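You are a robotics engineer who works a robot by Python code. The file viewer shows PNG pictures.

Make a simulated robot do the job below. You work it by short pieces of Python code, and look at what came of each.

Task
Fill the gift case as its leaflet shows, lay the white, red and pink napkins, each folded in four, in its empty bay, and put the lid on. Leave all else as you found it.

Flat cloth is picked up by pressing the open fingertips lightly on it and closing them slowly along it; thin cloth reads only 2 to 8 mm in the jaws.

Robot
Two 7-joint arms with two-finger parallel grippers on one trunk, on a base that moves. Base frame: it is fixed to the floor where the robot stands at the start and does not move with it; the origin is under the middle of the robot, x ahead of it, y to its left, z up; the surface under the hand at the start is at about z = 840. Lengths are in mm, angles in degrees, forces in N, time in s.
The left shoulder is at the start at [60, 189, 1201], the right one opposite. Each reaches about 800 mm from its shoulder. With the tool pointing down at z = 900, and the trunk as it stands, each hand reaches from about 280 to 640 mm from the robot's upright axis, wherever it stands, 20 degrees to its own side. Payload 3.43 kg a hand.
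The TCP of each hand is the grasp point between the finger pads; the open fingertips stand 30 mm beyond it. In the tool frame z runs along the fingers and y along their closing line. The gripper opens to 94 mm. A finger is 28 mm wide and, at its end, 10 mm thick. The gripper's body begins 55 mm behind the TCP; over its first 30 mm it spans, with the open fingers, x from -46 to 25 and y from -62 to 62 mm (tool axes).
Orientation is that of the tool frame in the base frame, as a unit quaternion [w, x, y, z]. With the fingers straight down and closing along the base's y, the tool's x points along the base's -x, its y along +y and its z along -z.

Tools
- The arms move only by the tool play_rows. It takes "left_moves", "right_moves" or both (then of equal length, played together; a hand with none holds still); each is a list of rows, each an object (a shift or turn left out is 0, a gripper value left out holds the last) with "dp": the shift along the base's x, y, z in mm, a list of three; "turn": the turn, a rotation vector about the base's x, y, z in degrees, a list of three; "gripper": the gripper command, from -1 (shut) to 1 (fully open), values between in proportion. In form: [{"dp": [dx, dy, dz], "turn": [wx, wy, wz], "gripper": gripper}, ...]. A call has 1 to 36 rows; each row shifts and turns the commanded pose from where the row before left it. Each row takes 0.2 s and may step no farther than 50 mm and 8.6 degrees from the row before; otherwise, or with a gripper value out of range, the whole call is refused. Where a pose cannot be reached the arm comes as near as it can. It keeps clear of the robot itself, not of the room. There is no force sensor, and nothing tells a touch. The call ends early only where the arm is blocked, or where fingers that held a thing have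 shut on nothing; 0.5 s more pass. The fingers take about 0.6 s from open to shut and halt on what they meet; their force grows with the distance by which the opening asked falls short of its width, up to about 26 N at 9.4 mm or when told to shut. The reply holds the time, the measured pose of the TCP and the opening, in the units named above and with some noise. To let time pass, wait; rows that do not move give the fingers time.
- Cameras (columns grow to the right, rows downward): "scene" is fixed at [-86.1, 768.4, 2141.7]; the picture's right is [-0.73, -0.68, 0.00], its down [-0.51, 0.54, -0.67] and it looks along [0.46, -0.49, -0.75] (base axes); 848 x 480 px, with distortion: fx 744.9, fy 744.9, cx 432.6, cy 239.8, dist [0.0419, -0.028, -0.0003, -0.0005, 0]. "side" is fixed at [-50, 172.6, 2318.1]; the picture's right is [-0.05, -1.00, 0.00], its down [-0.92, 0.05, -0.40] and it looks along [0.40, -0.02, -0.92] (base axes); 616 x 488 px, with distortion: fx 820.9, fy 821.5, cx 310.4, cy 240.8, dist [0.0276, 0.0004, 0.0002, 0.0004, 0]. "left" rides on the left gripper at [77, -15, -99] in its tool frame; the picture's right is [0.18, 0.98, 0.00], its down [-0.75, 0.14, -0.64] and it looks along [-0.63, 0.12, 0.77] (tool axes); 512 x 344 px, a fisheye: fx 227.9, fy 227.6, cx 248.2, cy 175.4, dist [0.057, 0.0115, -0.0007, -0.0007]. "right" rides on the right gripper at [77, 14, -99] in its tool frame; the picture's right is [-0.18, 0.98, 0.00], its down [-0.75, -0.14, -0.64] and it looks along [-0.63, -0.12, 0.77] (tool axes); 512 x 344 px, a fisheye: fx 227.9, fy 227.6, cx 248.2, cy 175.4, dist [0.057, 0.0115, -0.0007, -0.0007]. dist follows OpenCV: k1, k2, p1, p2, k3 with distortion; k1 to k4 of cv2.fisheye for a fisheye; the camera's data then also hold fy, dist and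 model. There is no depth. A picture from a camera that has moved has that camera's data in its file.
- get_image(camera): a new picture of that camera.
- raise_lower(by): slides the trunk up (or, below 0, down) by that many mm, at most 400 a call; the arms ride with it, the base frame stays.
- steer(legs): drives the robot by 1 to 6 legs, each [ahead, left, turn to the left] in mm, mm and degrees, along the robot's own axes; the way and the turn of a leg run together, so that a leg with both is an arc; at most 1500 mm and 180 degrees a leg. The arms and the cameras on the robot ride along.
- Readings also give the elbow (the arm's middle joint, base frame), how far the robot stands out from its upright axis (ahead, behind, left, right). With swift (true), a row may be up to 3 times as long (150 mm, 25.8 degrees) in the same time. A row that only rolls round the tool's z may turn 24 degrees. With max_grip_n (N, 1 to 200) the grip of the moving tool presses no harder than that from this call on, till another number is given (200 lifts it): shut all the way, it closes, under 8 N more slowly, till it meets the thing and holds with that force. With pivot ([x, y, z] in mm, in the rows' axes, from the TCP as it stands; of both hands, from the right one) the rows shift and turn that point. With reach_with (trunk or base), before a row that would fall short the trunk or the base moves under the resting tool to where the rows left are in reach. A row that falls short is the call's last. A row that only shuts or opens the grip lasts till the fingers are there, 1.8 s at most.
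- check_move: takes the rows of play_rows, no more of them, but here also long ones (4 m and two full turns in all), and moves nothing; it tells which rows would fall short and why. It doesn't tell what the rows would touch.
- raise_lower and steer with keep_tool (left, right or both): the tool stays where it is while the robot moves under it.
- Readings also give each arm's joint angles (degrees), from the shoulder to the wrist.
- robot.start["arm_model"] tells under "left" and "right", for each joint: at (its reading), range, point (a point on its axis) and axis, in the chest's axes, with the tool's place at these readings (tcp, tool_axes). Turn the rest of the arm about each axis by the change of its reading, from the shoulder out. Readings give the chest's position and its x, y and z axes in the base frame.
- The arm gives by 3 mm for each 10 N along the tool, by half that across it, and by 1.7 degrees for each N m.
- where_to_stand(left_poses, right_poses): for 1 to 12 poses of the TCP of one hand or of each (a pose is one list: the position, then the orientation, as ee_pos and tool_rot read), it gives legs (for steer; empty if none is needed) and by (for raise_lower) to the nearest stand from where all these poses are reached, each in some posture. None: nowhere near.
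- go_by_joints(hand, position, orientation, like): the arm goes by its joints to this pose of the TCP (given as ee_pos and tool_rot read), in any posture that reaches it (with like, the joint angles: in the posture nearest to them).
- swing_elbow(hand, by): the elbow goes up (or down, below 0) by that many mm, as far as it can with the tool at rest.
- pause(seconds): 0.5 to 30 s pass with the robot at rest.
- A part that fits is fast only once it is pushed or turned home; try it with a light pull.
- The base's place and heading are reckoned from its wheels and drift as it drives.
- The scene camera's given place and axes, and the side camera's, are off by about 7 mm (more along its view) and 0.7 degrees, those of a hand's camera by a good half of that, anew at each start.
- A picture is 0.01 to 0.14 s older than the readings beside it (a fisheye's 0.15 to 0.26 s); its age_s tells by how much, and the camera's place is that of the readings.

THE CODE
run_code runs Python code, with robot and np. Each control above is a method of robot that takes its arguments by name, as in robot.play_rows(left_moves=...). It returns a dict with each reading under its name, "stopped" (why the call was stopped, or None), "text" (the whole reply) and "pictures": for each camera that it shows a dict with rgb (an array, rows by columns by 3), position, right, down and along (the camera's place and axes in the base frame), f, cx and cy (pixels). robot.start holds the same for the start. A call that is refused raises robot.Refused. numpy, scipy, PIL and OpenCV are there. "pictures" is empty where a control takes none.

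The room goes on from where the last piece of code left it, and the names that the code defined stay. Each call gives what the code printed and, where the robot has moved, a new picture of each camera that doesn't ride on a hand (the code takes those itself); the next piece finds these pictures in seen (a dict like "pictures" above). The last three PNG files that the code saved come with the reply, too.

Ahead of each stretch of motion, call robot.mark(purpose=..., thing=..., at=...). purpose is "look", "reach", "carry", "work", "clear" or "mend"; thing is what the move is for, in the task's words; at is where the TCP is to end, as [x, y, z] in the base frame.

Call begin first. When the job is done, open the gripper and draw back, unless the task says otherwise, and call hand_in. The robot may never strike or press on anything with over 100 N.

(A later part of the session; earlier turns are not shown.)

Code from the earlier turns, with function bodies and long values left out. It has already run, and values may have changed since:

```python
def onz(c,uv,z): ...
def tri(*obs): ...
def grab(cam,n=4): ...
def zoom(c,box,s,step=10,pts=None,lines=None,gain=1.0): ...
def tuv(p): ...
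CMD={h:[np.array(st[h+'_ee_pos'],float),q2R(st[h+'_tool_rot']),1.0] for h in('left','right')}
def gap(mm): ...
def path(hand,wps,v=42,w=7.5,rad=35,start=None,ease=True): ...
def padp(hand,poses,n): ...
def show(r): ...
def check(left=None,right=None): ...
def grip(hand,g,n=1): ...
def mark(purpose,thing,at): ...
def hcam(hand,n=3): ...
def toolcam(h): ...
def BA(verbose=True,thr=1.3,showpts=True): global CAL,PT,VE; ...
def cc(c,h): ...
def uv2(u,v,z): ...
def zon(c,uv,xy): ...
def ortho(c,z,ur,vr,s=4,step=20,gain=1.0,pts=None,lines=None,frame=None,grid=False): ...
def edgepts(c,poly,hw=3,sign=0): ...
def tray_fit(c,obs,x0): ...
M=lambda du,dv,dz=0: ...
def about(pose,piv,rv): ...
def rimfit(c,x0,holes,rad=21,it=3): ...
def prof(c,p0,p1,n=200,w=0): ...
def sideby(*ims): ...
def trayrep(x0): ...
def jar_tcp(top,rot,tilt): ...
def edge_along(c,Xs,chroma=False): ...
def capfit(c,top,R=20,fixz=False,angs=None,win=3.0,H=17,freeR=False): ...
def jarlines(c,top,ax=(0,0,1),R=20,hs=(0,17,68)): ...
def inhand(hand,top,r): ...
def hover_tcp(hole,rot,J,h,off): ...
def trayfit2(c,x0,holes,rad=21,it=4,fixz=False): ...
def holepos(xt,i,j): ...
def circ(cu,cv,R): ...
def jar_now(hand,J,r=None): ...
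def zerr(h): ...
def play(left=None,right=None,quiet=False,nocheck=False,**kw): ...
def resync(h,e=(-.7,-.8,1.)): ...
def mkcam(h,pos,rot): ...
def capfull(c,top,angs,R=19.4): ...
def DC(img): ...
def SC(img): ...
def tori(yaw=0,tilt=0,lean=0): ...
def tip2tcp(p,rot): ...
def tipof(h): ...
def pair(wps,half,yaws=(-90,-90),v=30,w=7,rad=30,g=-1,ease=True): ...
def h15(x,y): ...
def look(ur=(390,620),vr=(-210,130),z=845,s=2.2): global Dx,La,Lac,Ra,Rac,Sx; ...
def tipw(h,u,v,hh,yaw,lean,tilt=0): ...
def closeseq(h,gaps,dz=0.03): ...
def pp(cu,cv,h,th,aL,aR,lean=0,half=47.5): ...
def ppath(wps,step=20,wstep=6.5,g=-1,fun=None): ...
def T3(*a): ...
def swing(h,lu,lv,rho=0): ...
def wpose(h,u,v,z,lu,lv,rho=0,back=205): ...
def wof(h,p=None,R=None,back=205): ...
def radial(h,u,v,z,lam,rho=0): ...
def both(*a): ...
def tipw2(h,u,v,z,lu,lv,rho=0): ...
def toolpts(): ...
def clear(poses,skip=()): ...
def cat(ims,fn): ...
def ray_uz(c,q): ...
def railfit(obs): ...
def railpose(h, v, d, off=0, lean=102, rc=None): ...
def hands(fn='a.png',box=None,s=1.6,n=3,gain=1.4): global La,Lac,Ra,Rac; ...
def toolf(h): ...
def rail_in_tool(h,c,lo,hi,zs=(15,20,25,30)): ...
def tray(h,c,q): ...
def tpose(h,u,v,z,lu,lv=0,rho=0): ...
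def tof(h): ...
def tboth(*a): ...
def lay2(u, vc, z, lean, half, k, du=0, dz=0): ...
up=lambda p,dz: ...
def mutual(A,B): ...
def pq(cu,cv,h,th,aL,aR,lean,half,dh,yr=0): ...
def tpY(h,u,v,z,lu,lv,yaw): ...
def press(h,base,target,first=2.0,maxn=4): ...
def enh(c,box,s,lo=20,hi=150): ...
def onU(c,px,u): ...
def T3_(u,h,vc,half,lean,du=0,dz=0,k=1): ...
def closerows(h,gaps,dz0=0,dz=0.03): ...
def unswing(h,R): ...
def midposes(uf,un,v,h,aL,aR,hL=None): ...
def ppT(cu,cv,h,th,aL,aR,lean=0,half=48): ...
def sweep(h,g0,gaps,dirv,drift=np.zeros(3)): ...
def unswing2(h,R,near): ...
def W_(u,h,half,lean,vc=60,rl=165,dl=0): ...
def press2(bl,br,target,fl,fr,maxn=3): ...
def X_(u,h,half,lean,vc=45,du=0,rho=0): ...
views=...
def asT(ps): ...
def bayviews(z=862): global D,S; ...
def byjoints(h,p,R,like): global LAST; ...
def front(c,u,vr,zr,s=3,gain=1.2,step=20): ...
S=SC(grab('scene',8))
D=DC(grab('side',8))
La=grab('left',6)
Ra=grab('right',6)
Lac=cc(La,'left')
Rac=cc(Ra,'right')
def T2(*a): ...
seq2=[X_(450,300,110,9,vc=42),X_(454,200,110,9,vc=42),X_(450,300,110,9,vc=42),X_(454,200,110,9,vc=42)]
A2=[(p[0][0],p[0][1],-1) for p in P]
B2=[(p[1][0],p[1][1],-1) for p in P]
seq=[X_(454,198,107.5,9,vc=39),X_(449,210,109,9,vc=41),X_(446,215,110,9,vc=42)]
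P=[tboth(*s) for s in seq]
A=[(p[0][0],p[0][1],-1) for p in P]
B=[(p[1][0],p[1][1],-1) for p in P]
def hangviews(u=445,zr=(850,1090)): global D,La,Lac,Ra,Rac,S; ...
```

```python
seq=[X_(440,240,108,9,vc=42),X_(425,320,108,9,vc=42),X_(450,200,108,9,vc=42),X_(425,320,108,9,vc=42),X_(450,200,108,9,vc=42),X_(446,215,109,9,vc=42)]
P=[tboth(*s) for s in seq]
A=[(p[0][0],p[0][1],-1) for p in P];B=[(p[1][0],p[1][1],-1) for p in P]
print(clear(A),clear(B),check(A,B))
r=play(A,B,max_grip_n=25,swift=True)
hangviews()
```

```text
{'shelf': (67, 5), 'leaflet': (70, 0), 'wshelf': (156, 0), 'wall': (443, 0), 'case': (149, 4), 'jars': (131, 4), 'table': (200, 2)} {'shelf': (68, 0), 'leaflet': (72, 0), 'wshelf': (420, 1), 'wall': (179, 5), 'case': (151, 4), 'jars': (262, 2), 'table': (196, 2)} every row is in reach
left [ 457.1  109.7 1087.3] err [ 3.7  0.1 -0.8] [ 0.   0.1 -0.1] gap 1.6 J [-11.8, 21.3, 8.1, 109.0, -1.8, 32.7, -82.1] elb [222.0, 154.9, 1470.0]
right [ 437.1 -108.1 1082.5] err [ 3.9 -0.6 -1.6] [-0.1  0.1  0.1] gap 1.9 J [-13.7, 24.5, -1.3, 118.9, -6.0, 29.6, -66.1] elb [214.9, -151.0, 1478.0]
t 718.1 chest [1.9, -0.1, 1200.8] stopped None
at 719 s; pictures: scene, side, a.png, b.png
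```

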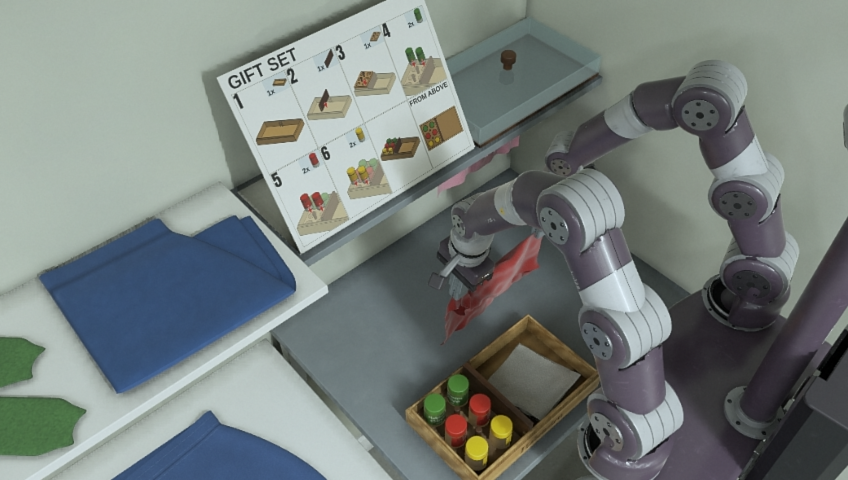

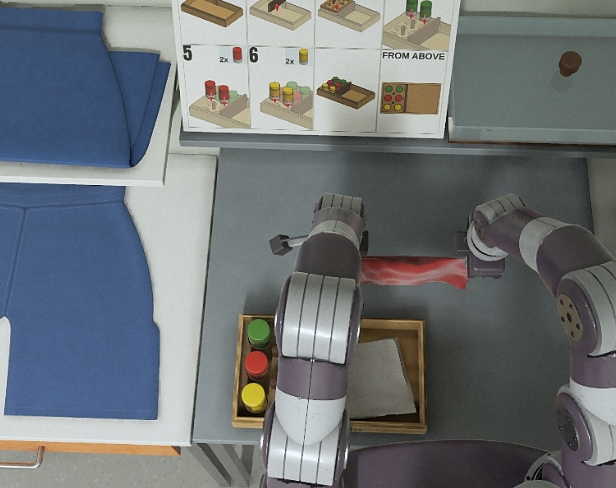

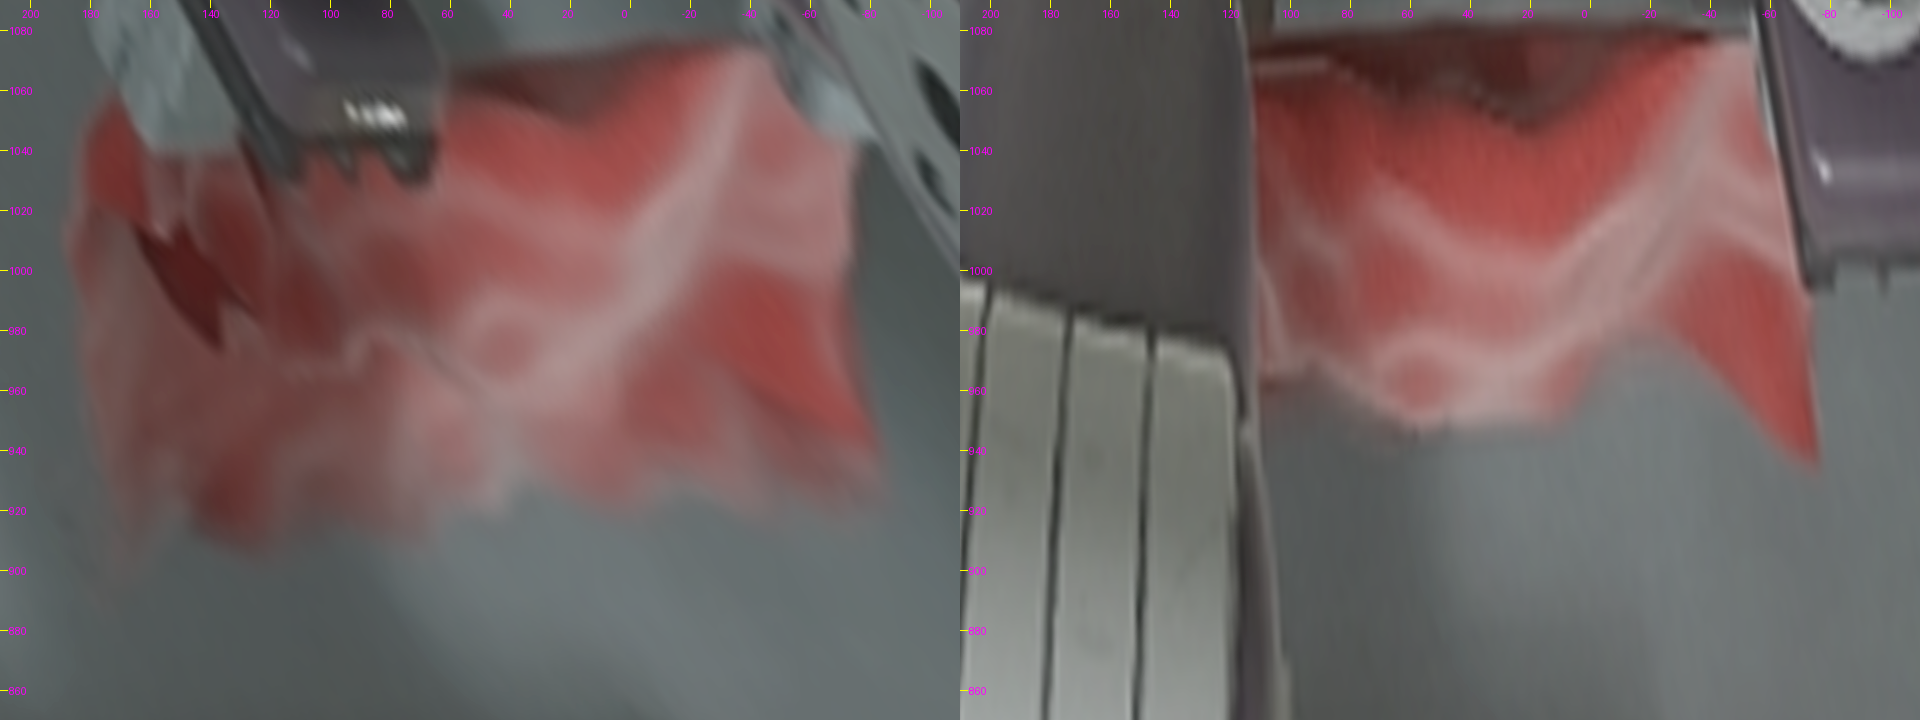

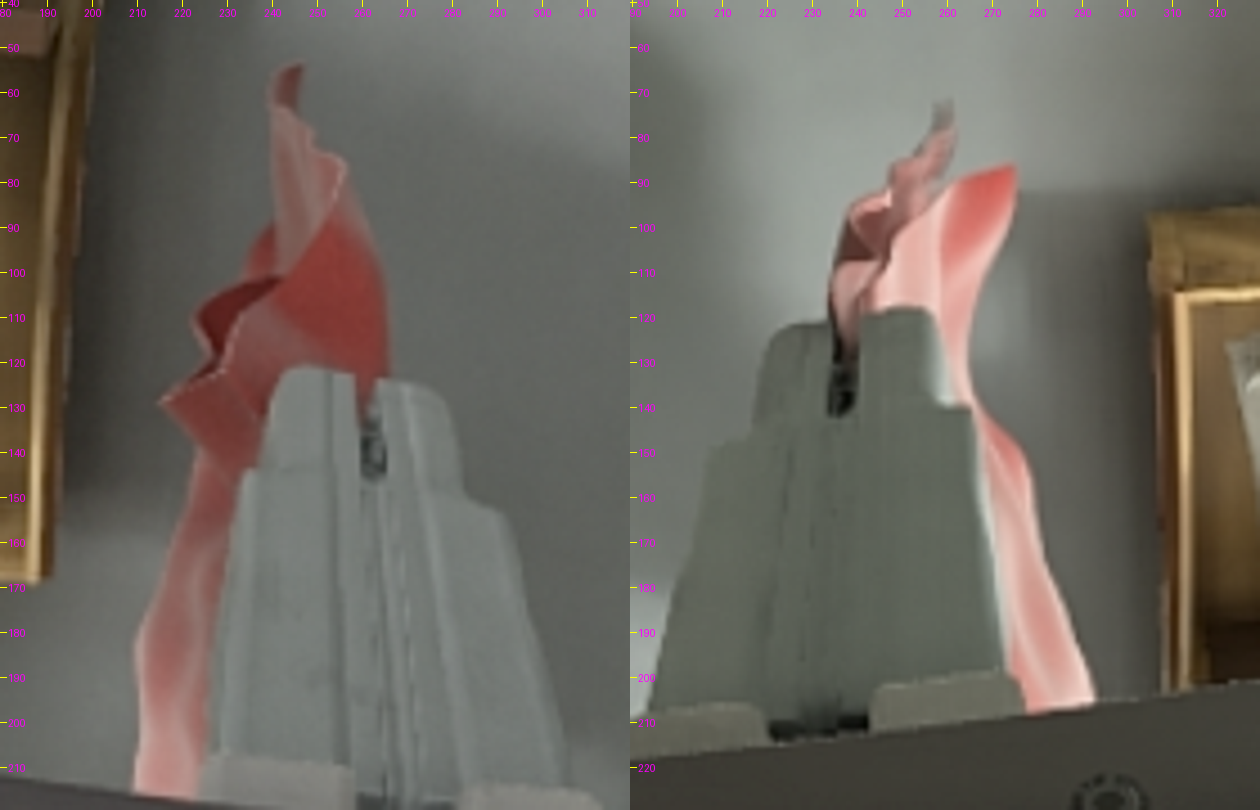

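```python
w0=tuple(tof('left'))+tuple(tof('right'))
wps=[w0,X_(436,185,109,7,vc=41),X_(440,162,109,7,vc=40),X_(466,138,109,11,vc=40),X_(503,104,109,14,vc=40),X_(541,66,109,16,vc=40),X_(568,32,109,16,vc=40),X_(579,16,109,11,vc=40)]
A,B=ppath(wps,step=16,fun=tboth)
print(len(A),min(mutual(A,B)),clear(A),clear(B)); print(check(A,B)[:200])
mark('work','red napkin',A[-1][0])
r=play(A,B,max_grip_n=25)
views((400,650),(-130,230),845)
```

```text
19 122 {'shelf': (54, 12), 'leaflet': (63, 11), 'wshelf': (160, 0), 'wall': (442, 6), 'case': (87, 8), 'jars': (83, 6), 'table': (15, 18)} {'shelf': (57, 12), 'leaflet': (82, 11), 'wshelf': (422, 0), 'wall': (177, 17), 'case': (89, 15), 'jars': (219, 12), 'table': (11, 18)}
every row is in reach
left [584.7  95.2 889.3] err [ 0.1 -0.2  0.4] [-0.1 -0.  -0.1] gap 1.6 J [-10.5, 63.2, 8.4, 72.2, -2.1, 25.0, -83.0] elb [358.2, 134.2, 1290.1]
right [ 564.4 -122.2  883.9] err [-0.1 -0.5 -1. ] [ 0.  -0.1 -0.2] gap 1.9 J [-8.6, 64.5, 1.1, 84.4, -7.9, 19.3, -68.6] elb [359.0, -144.0, 1304.0]
t 725.5 chest [3.4, -0.0, 1200.7] stopped None
at 725 s; pictures: scene, side, a.png, b.png, c.png
```

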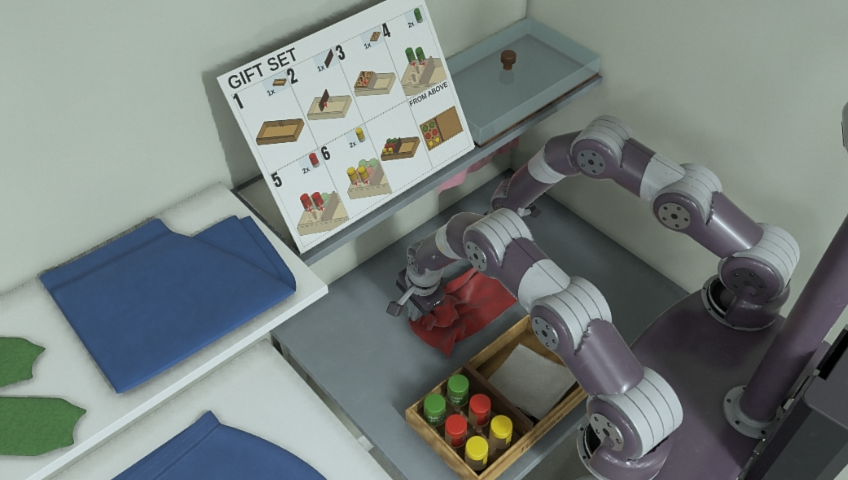

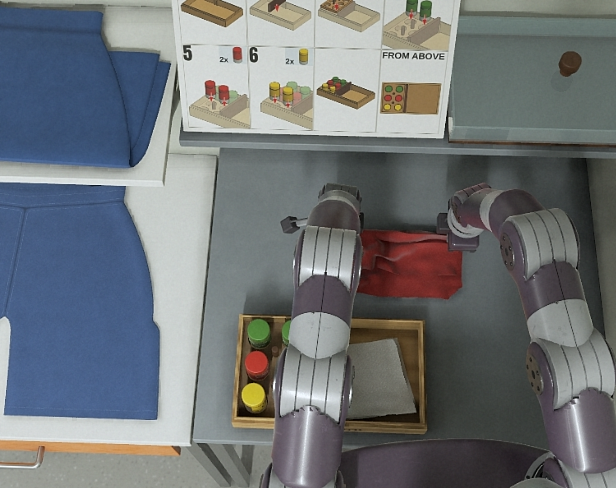

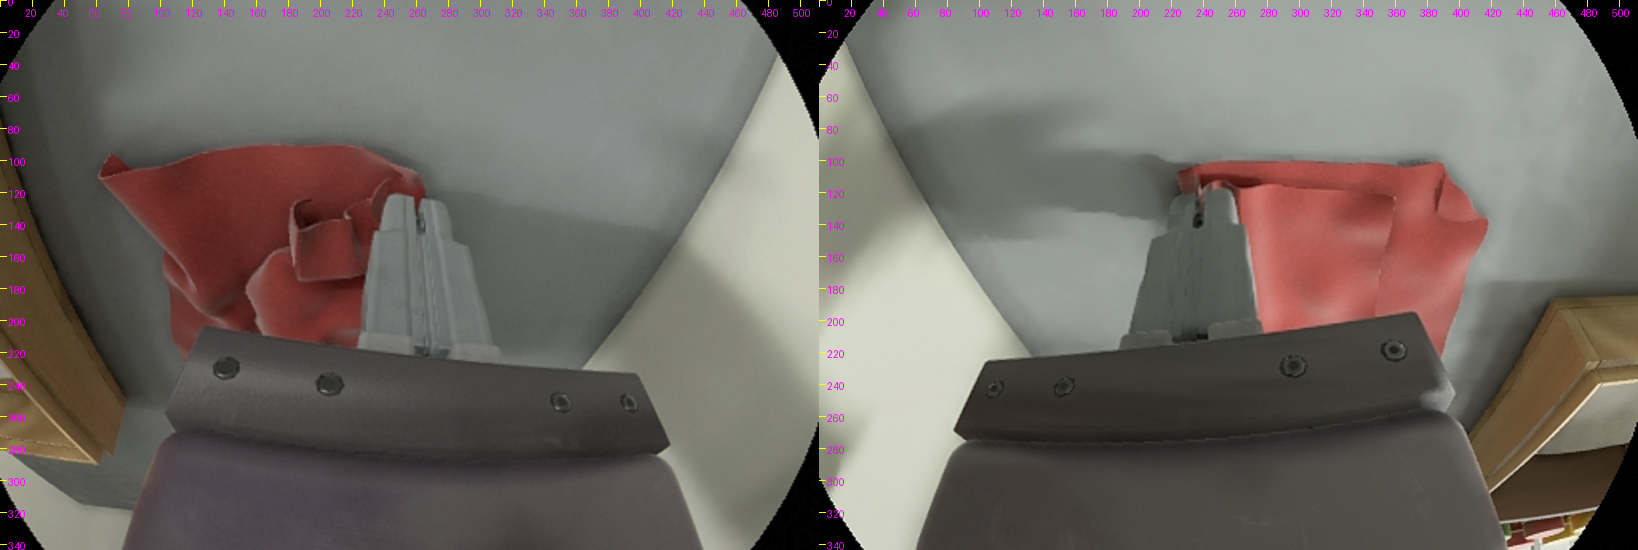

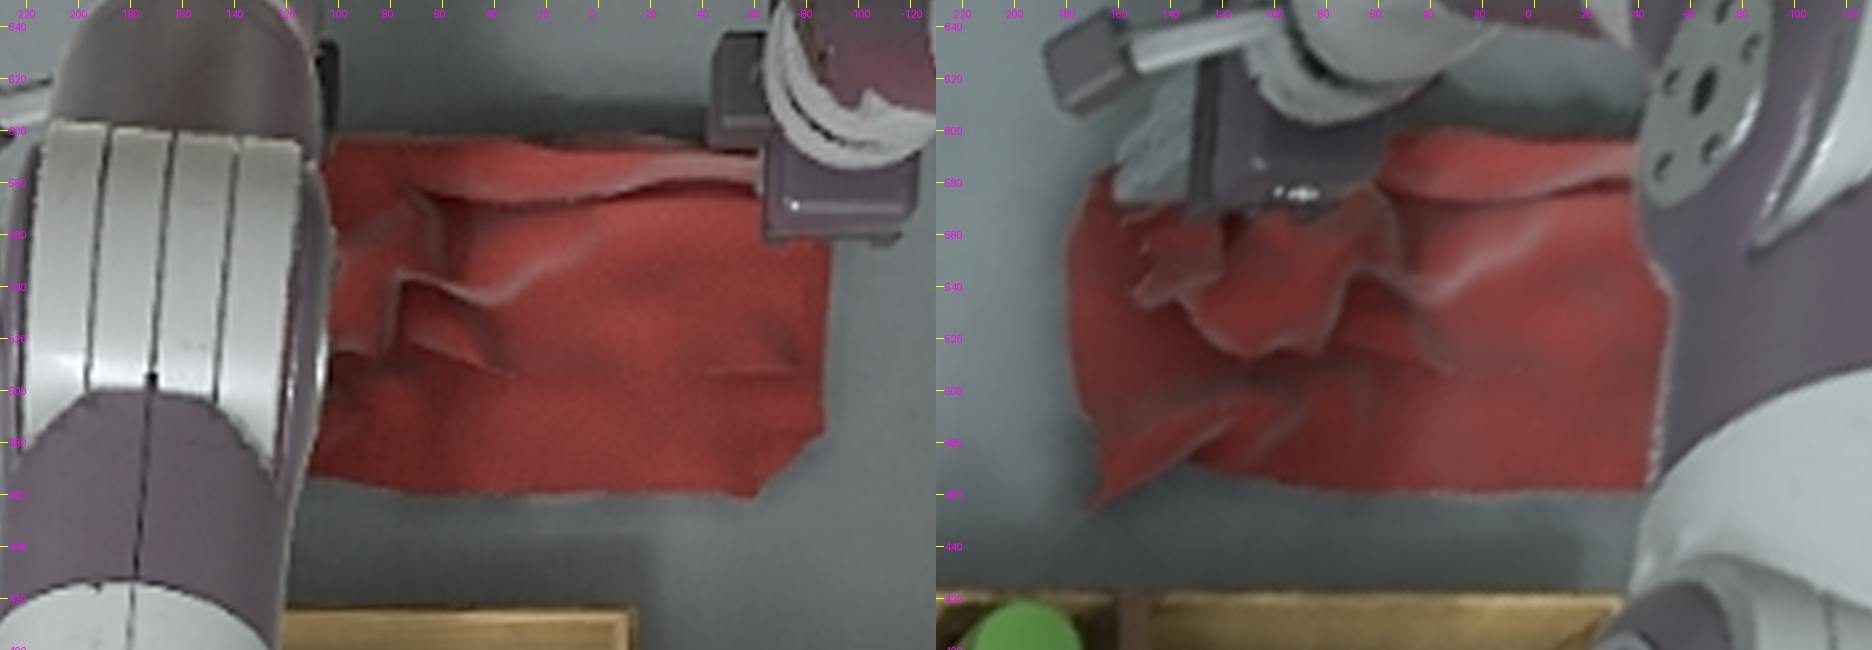

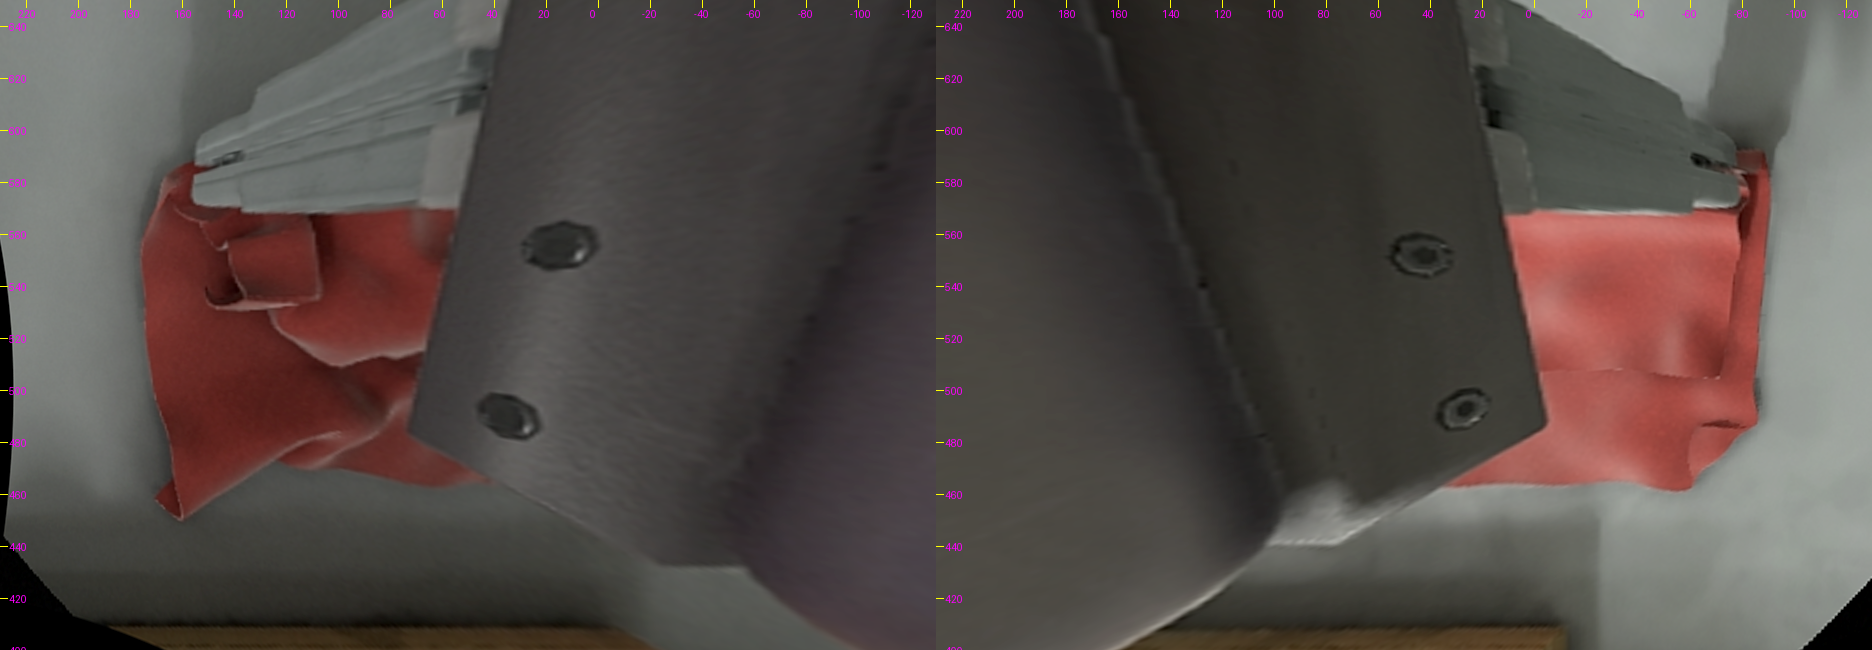

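```python
mark('clear','red napkin',tpose('left',545,150,905,8,0,0)[0])
A=[(CMD['left'][0],CMD['left'][1],gap(14))]*2; B=[(CMD['right'][0],CMD['right'][1],gap(14))]*2
A1=path('left',[tpose('left',578,150,888,13,0,0)+(gap(18),),tpose('left',530,158,912,8,0,0)+(gap(27),)],v=25,rad=15,start=A[-1])
B1=path('right',[tpose('right',578,-69,884,13,0,0)+(gap(18),),tpose('right',522,-66,890,5,0,0)+(gap(27),)],v=25,rad=15,start=B[-1])
A+=A1;B+=B1
print(min(mutual(A,B)),clear(A),clear(B),check(A,B)[:100])
r=play(A,B,max_grip_n=25)
views((400,650),(-130,230),845)
```

```text
122 {'shelf': (38, 6), 'leaflet': (53, 6), 'wshelf': (203, 6), 'wall': (442, 0), 'case': (102, 0), 'jars': (98, 6), 'table': (15, 0)} {'shelf': (60, 6), 'leaflet': (84, 6), 'wshelf': (426, 6), 'wall': (177, 0), 'case': (90, 6), 'jars': (214, 6), 'table': (11, 0)} every row is in reach
left [538.6 108.9 941.8] err [0.4 0.1 0.1] [0.1 0.1 0. ] gap 25.6 J [-9.9, 49.3, 11.3, 85.8, -1.8, 25.6, -83.9] elb [331.9, 142.0, 1353.1]
right [ 511.4 -113.9  919.9] err [ 0.3 -0.2  0. ] [-0.1  0.1  0. ] gap 25.3 J [-10.1, 54.5, 3.0, 94.8, -3.7, 22.9, -71.2] elb [337.1, -138.9, 1349.0]
t 727.6 chest [3.2, -0.0, 1200.7] stopped None
at 728 s; pictures: scene, side, a.png, b.png, c.png
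```

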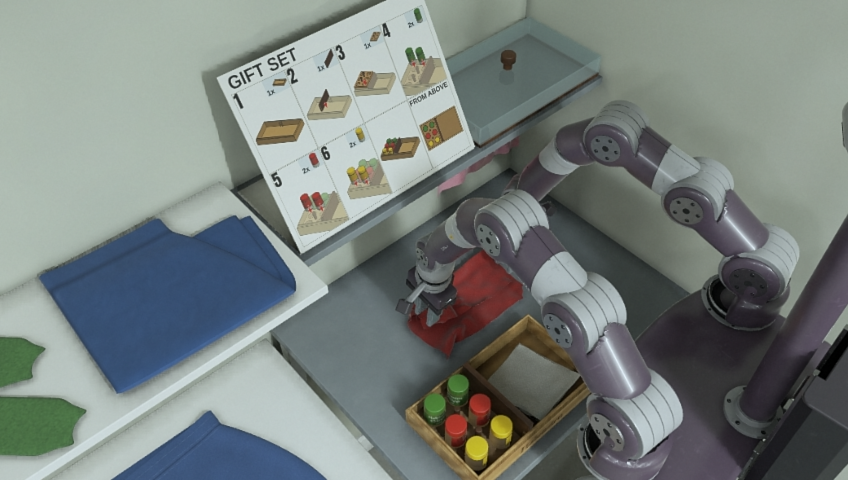

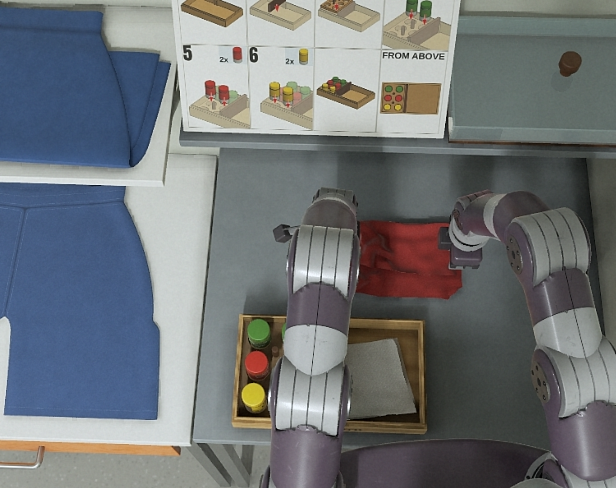

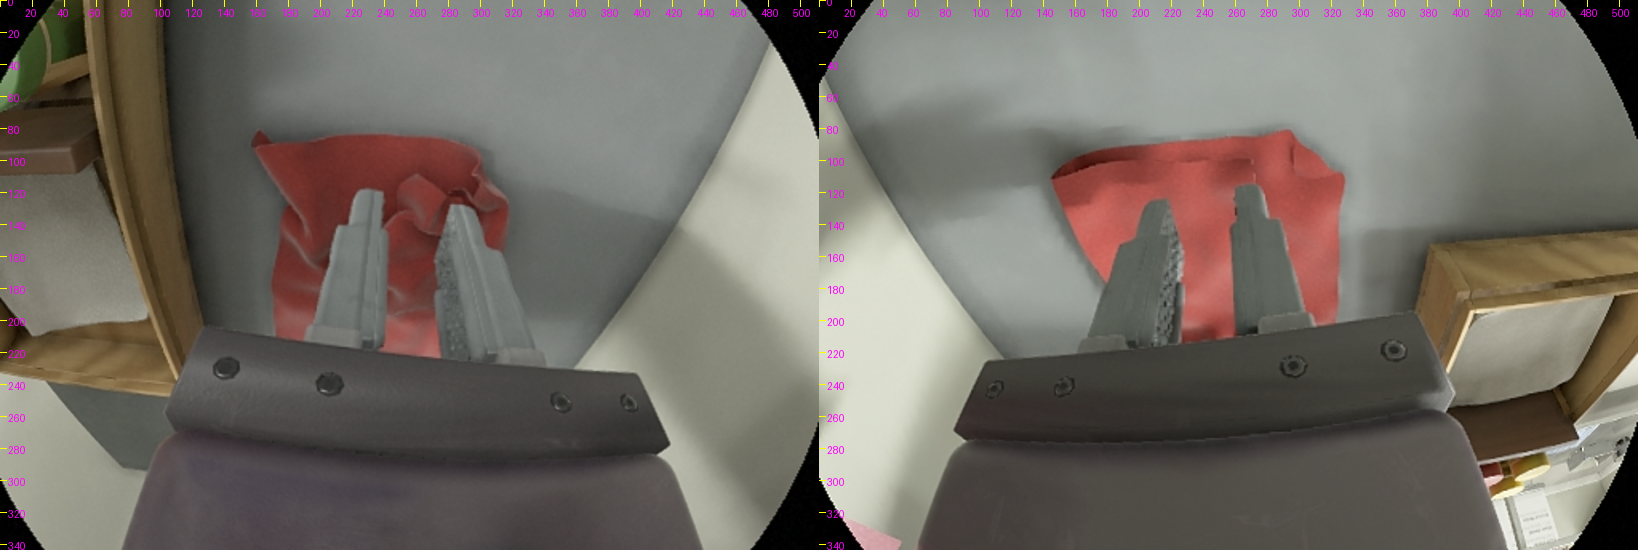

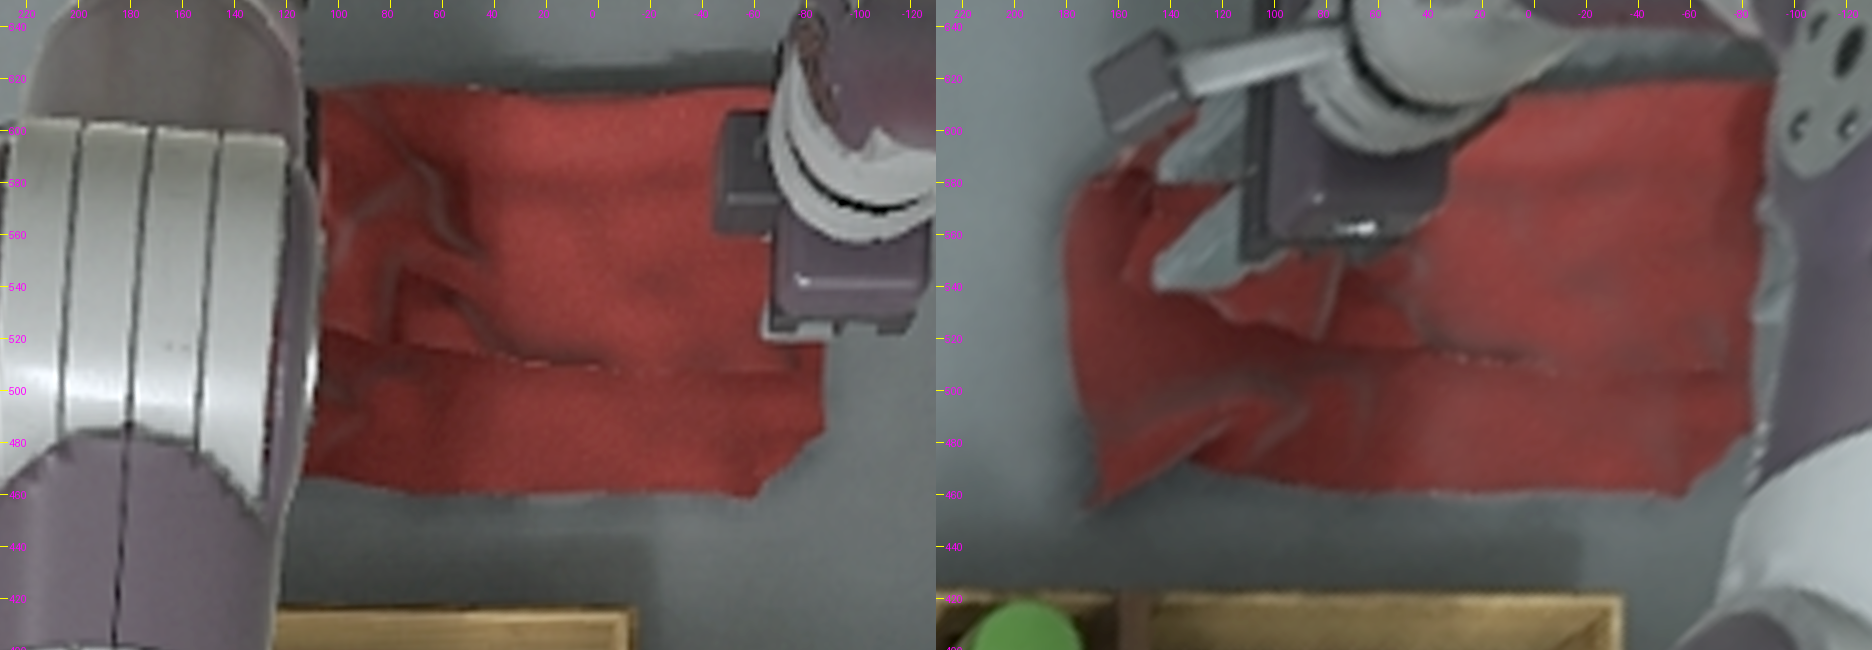

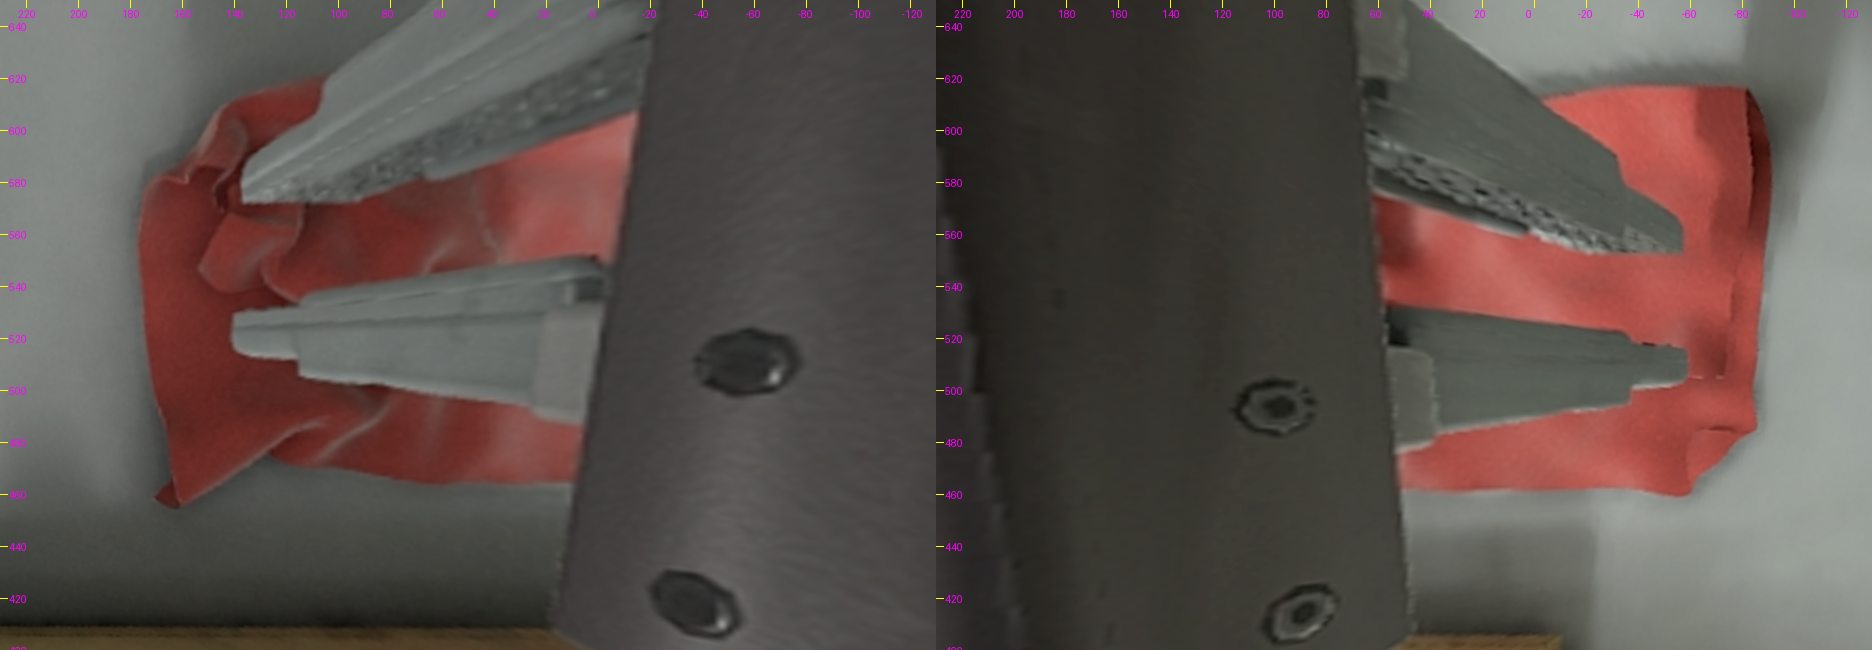

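```python
La=grab('left',8); Lac=cc(La,'left'); S=SC(grab('scene',8))
cat([zoom(Lac,(200,75,330,200),7.5,step=10,gain=1.5)],'a.png')
cat([zoom(S,(400,280,480,360),11,step=10,gain=1.4)],'b.png')
```

```text
at 728 s; pictures: a.png, b.png
```

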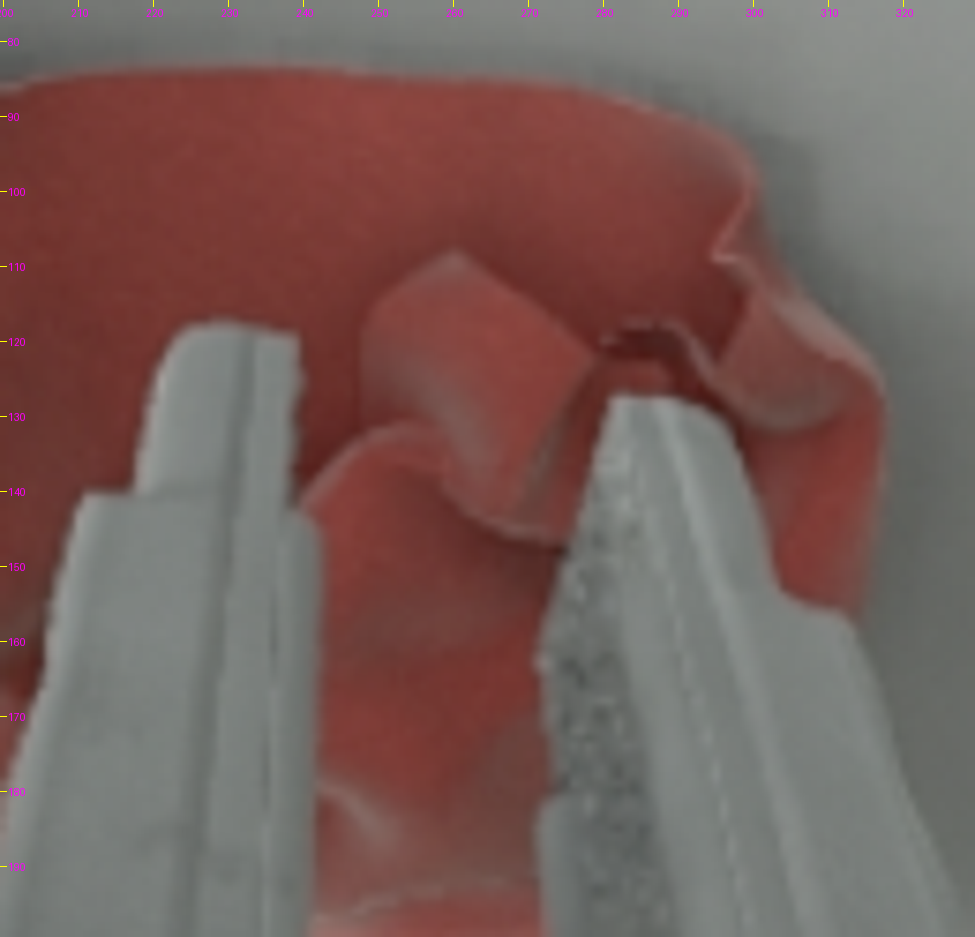

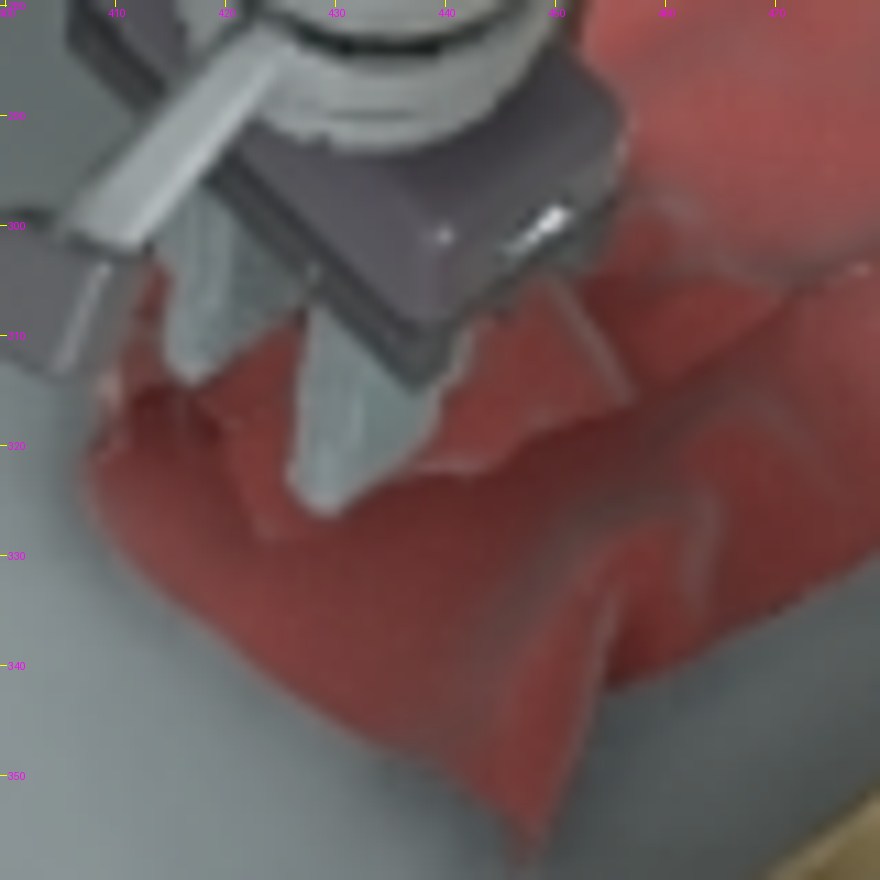

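```python
Lprev=Lac
A=path('left',[tpose('left',548,140,878,4,0,0)+(gap(30),)],v=20)
B=path('right',[tpose('right',531,-57,852,0,0,0)+(gap(27),)],v=20)
print(min(mutual(A,B)),clear(A),clear(B),check(A,B)[:100])
mark('reach','red napkin',B[-1][0])
r=play(A,B,max_grip_n=25)
print(zerr('left'),zerr('right'))
La=grab('left',8); Lac=cc(La,'left'); Ra=grab('right',5); Rac=cc(Ra,'right')
cat([zoom(Lac,(190,55,350,195),6.5,step=10,gain=1.5)],'a.png')
cat([ortho(Lac,848,(500,630),(90,190),s=6,gain=1.4),ortho(Lprev,848,(500,630),(90,190),s=6,gain=1.4)],'b.png')
cat([zoom(Rac,(150,50,370,200),4.5,step=10,gain=1.1)],'c.png')
```

```text
101 {'shelf': (43, 0), 'leaflet': (58, 0), 'wshelf': (208, 0), 'wall': (433, 3), 'case': (98, 3), 'jars': (97, 0), 'table': (36, 3)} {'shelf': (67, 0), 'leaflet': (88, 0), 'wshelf': (425, 0), 'wall': (182, 0), 'case': (76, 3), 'jars': (206, 3), 'table': (12, 3)} every row is in reach
left [557.3  88.5 908.4] err [ 0.8 -0.5  0.5] [-0.   0.2 -0.1] gap 28.6 J [-11.7, 60.1, 8.1, 74.0, -0.8, 33.9, -83.0] elb [352.0, 128.8, 1306.9]
right [ 523.4 -106.   882. ] err [-0.1 -0.2  0. ] [-0.2 -0.2 -0.1] gap 25.3 J [-10.3, 64.0, 1.5, 84.4, -0.5, 29.9, -73.8] elb [356.8, -134.8, 1305.0]
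t 729.0 chest [3.4, -0.0, 1200.7] stopped None
0.473078492205218 0.0
at 729 s; pictures: scene, side, a.png, b.png, c.png
```

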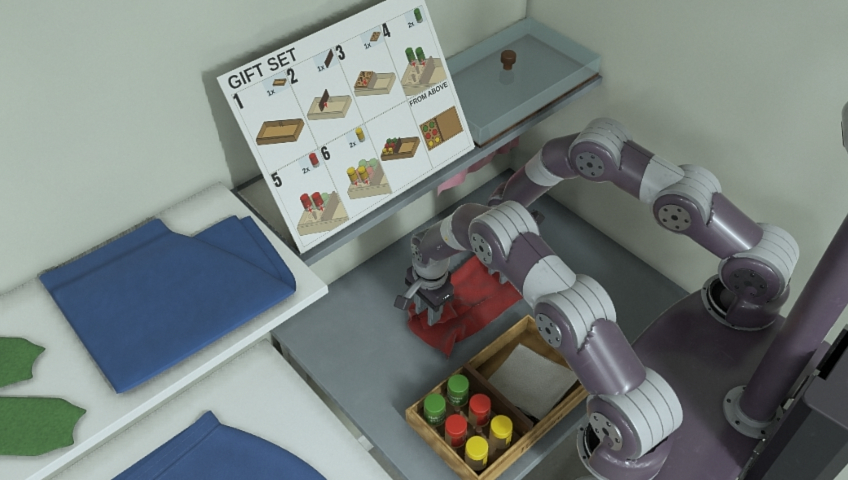

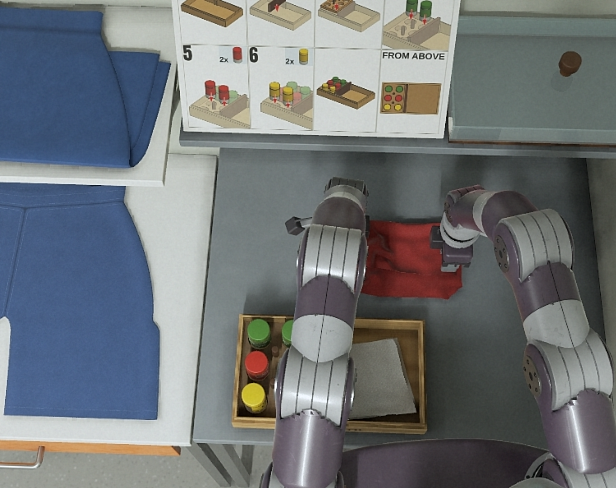

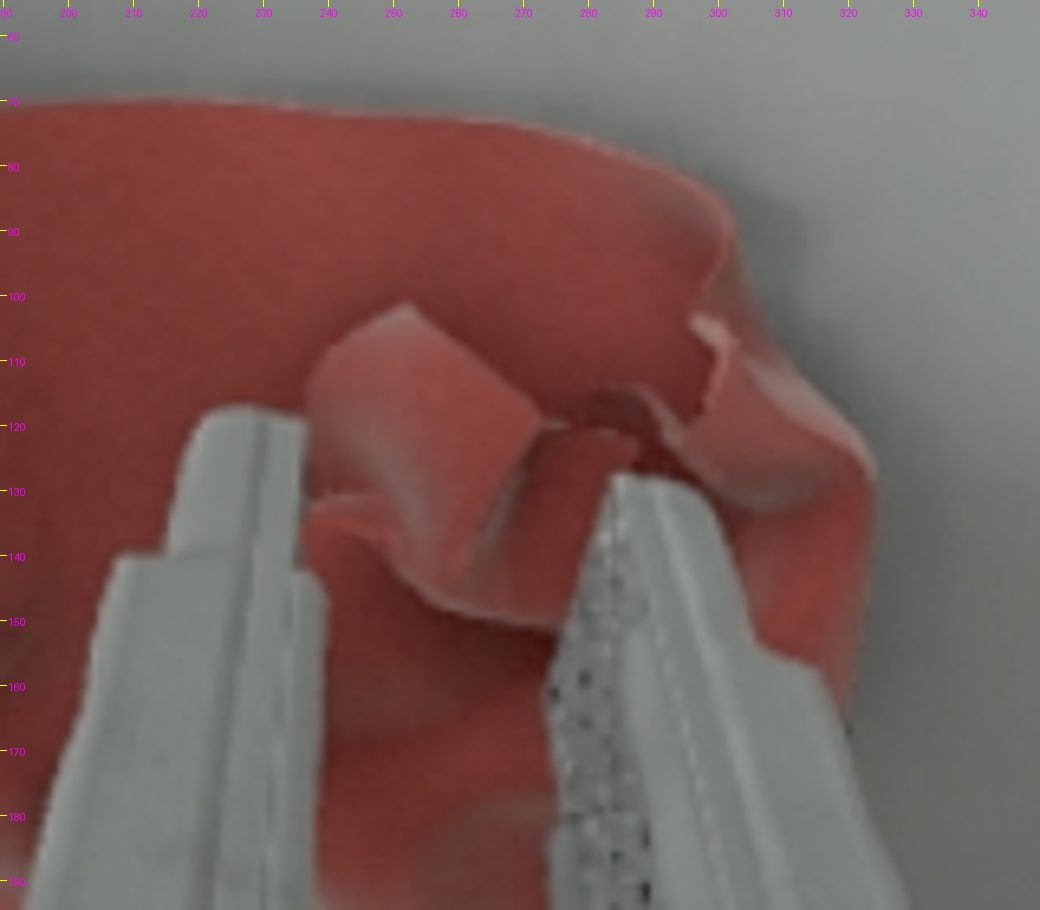

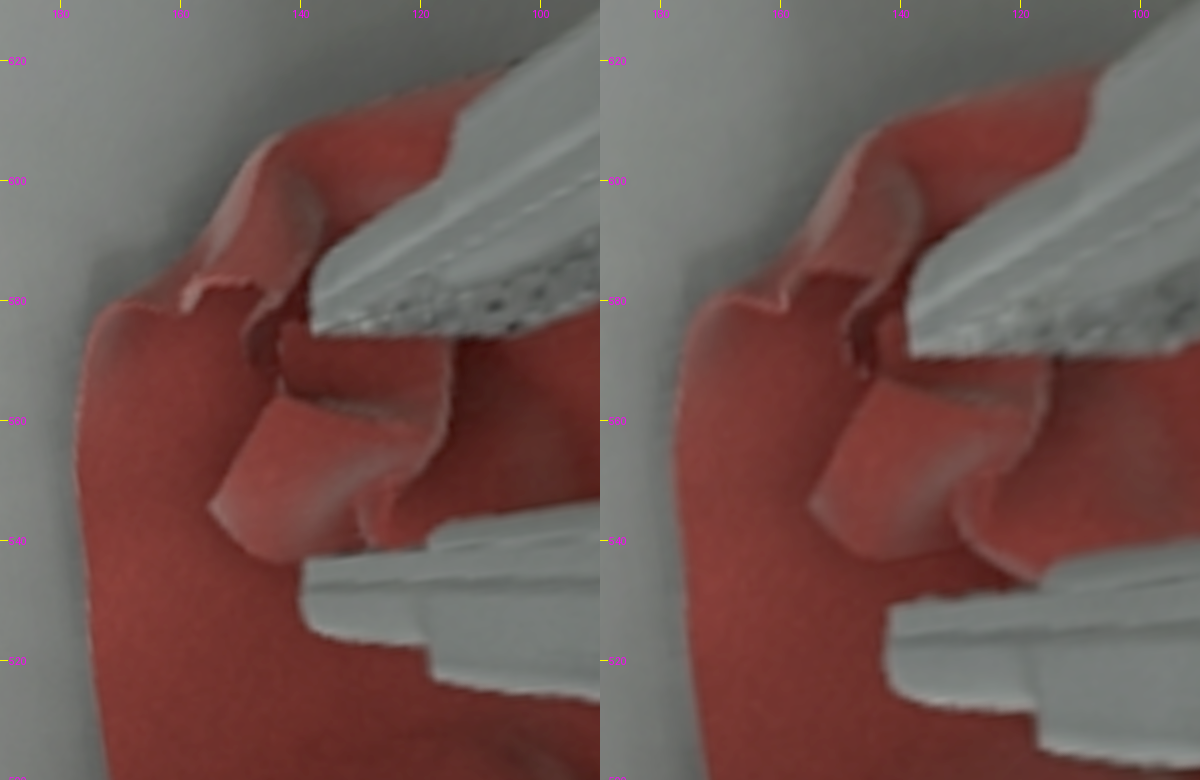

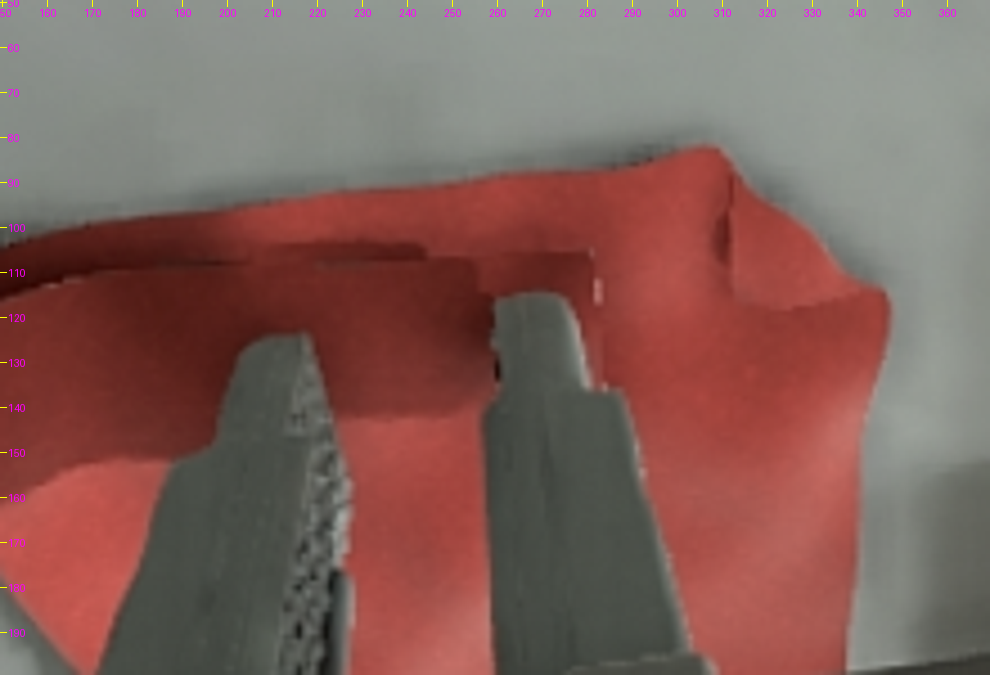

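```python
for nm,a,b in [('tip',(252,101),(260,108)),('far',(272.5,119),(278.5,122)),('near',(237.5,114),(248.5,118)),('root',(260,146),(268,143.5)),('tube',(296,103),(294.5,108.5)),('hemA',(302,88),(300,97)),('cd',(247,130),(256,131))]:
    r=tri((Lac,a),(Lprev,b)); print(nm,tuv(r[0]).round(1),r[1].round(1))
print(tuv(Lac['position']),tuv(Lprev['position']))
S=SC(grab('scene',8))
cat([zoom(S,(400,280,480,360),11,step=10,gain=1.4)],'b.png')
for z in (842,848,854): print(z,tuv(onz(Lac,(252,101),z)).round(1),tuv(onz(Lac,(272.5,119),z)).round(1),tuv(onz(Lac,(237.5,114),z)).round(1))
```

```text
tip [544.9 156.4 850.8] [0. 0.]
far [556.7 155.4 873.2] [0.2 0.2]
near [536.4 145.4 851.5] [0.2 0.2]
root [553.6 132.7 871.3] [0.1 0.1]
tube [576.5 160.9 851.7] [0. 0.]
hemA [574.7 175.1 859.3] [0.1 0.1]
cd [545.1 134.8 854.7] [0.1 0.1]
[ 521.   214.8 1003.1] [ 493.8  233.  1034.7]
842 [546.3 153.1 842. ] [565.2 140.8 842. ] [537.3 140.8 842. ]
848 [545.4 155.4 848. ] [563.6 143.6 848. ] [536.7 143.6 848. ]
854 [544.4 157.7 854. ] [561.9 146.3 854. ] [536.1 146.3 854. ]
at 729 s; pictures: b.png
```

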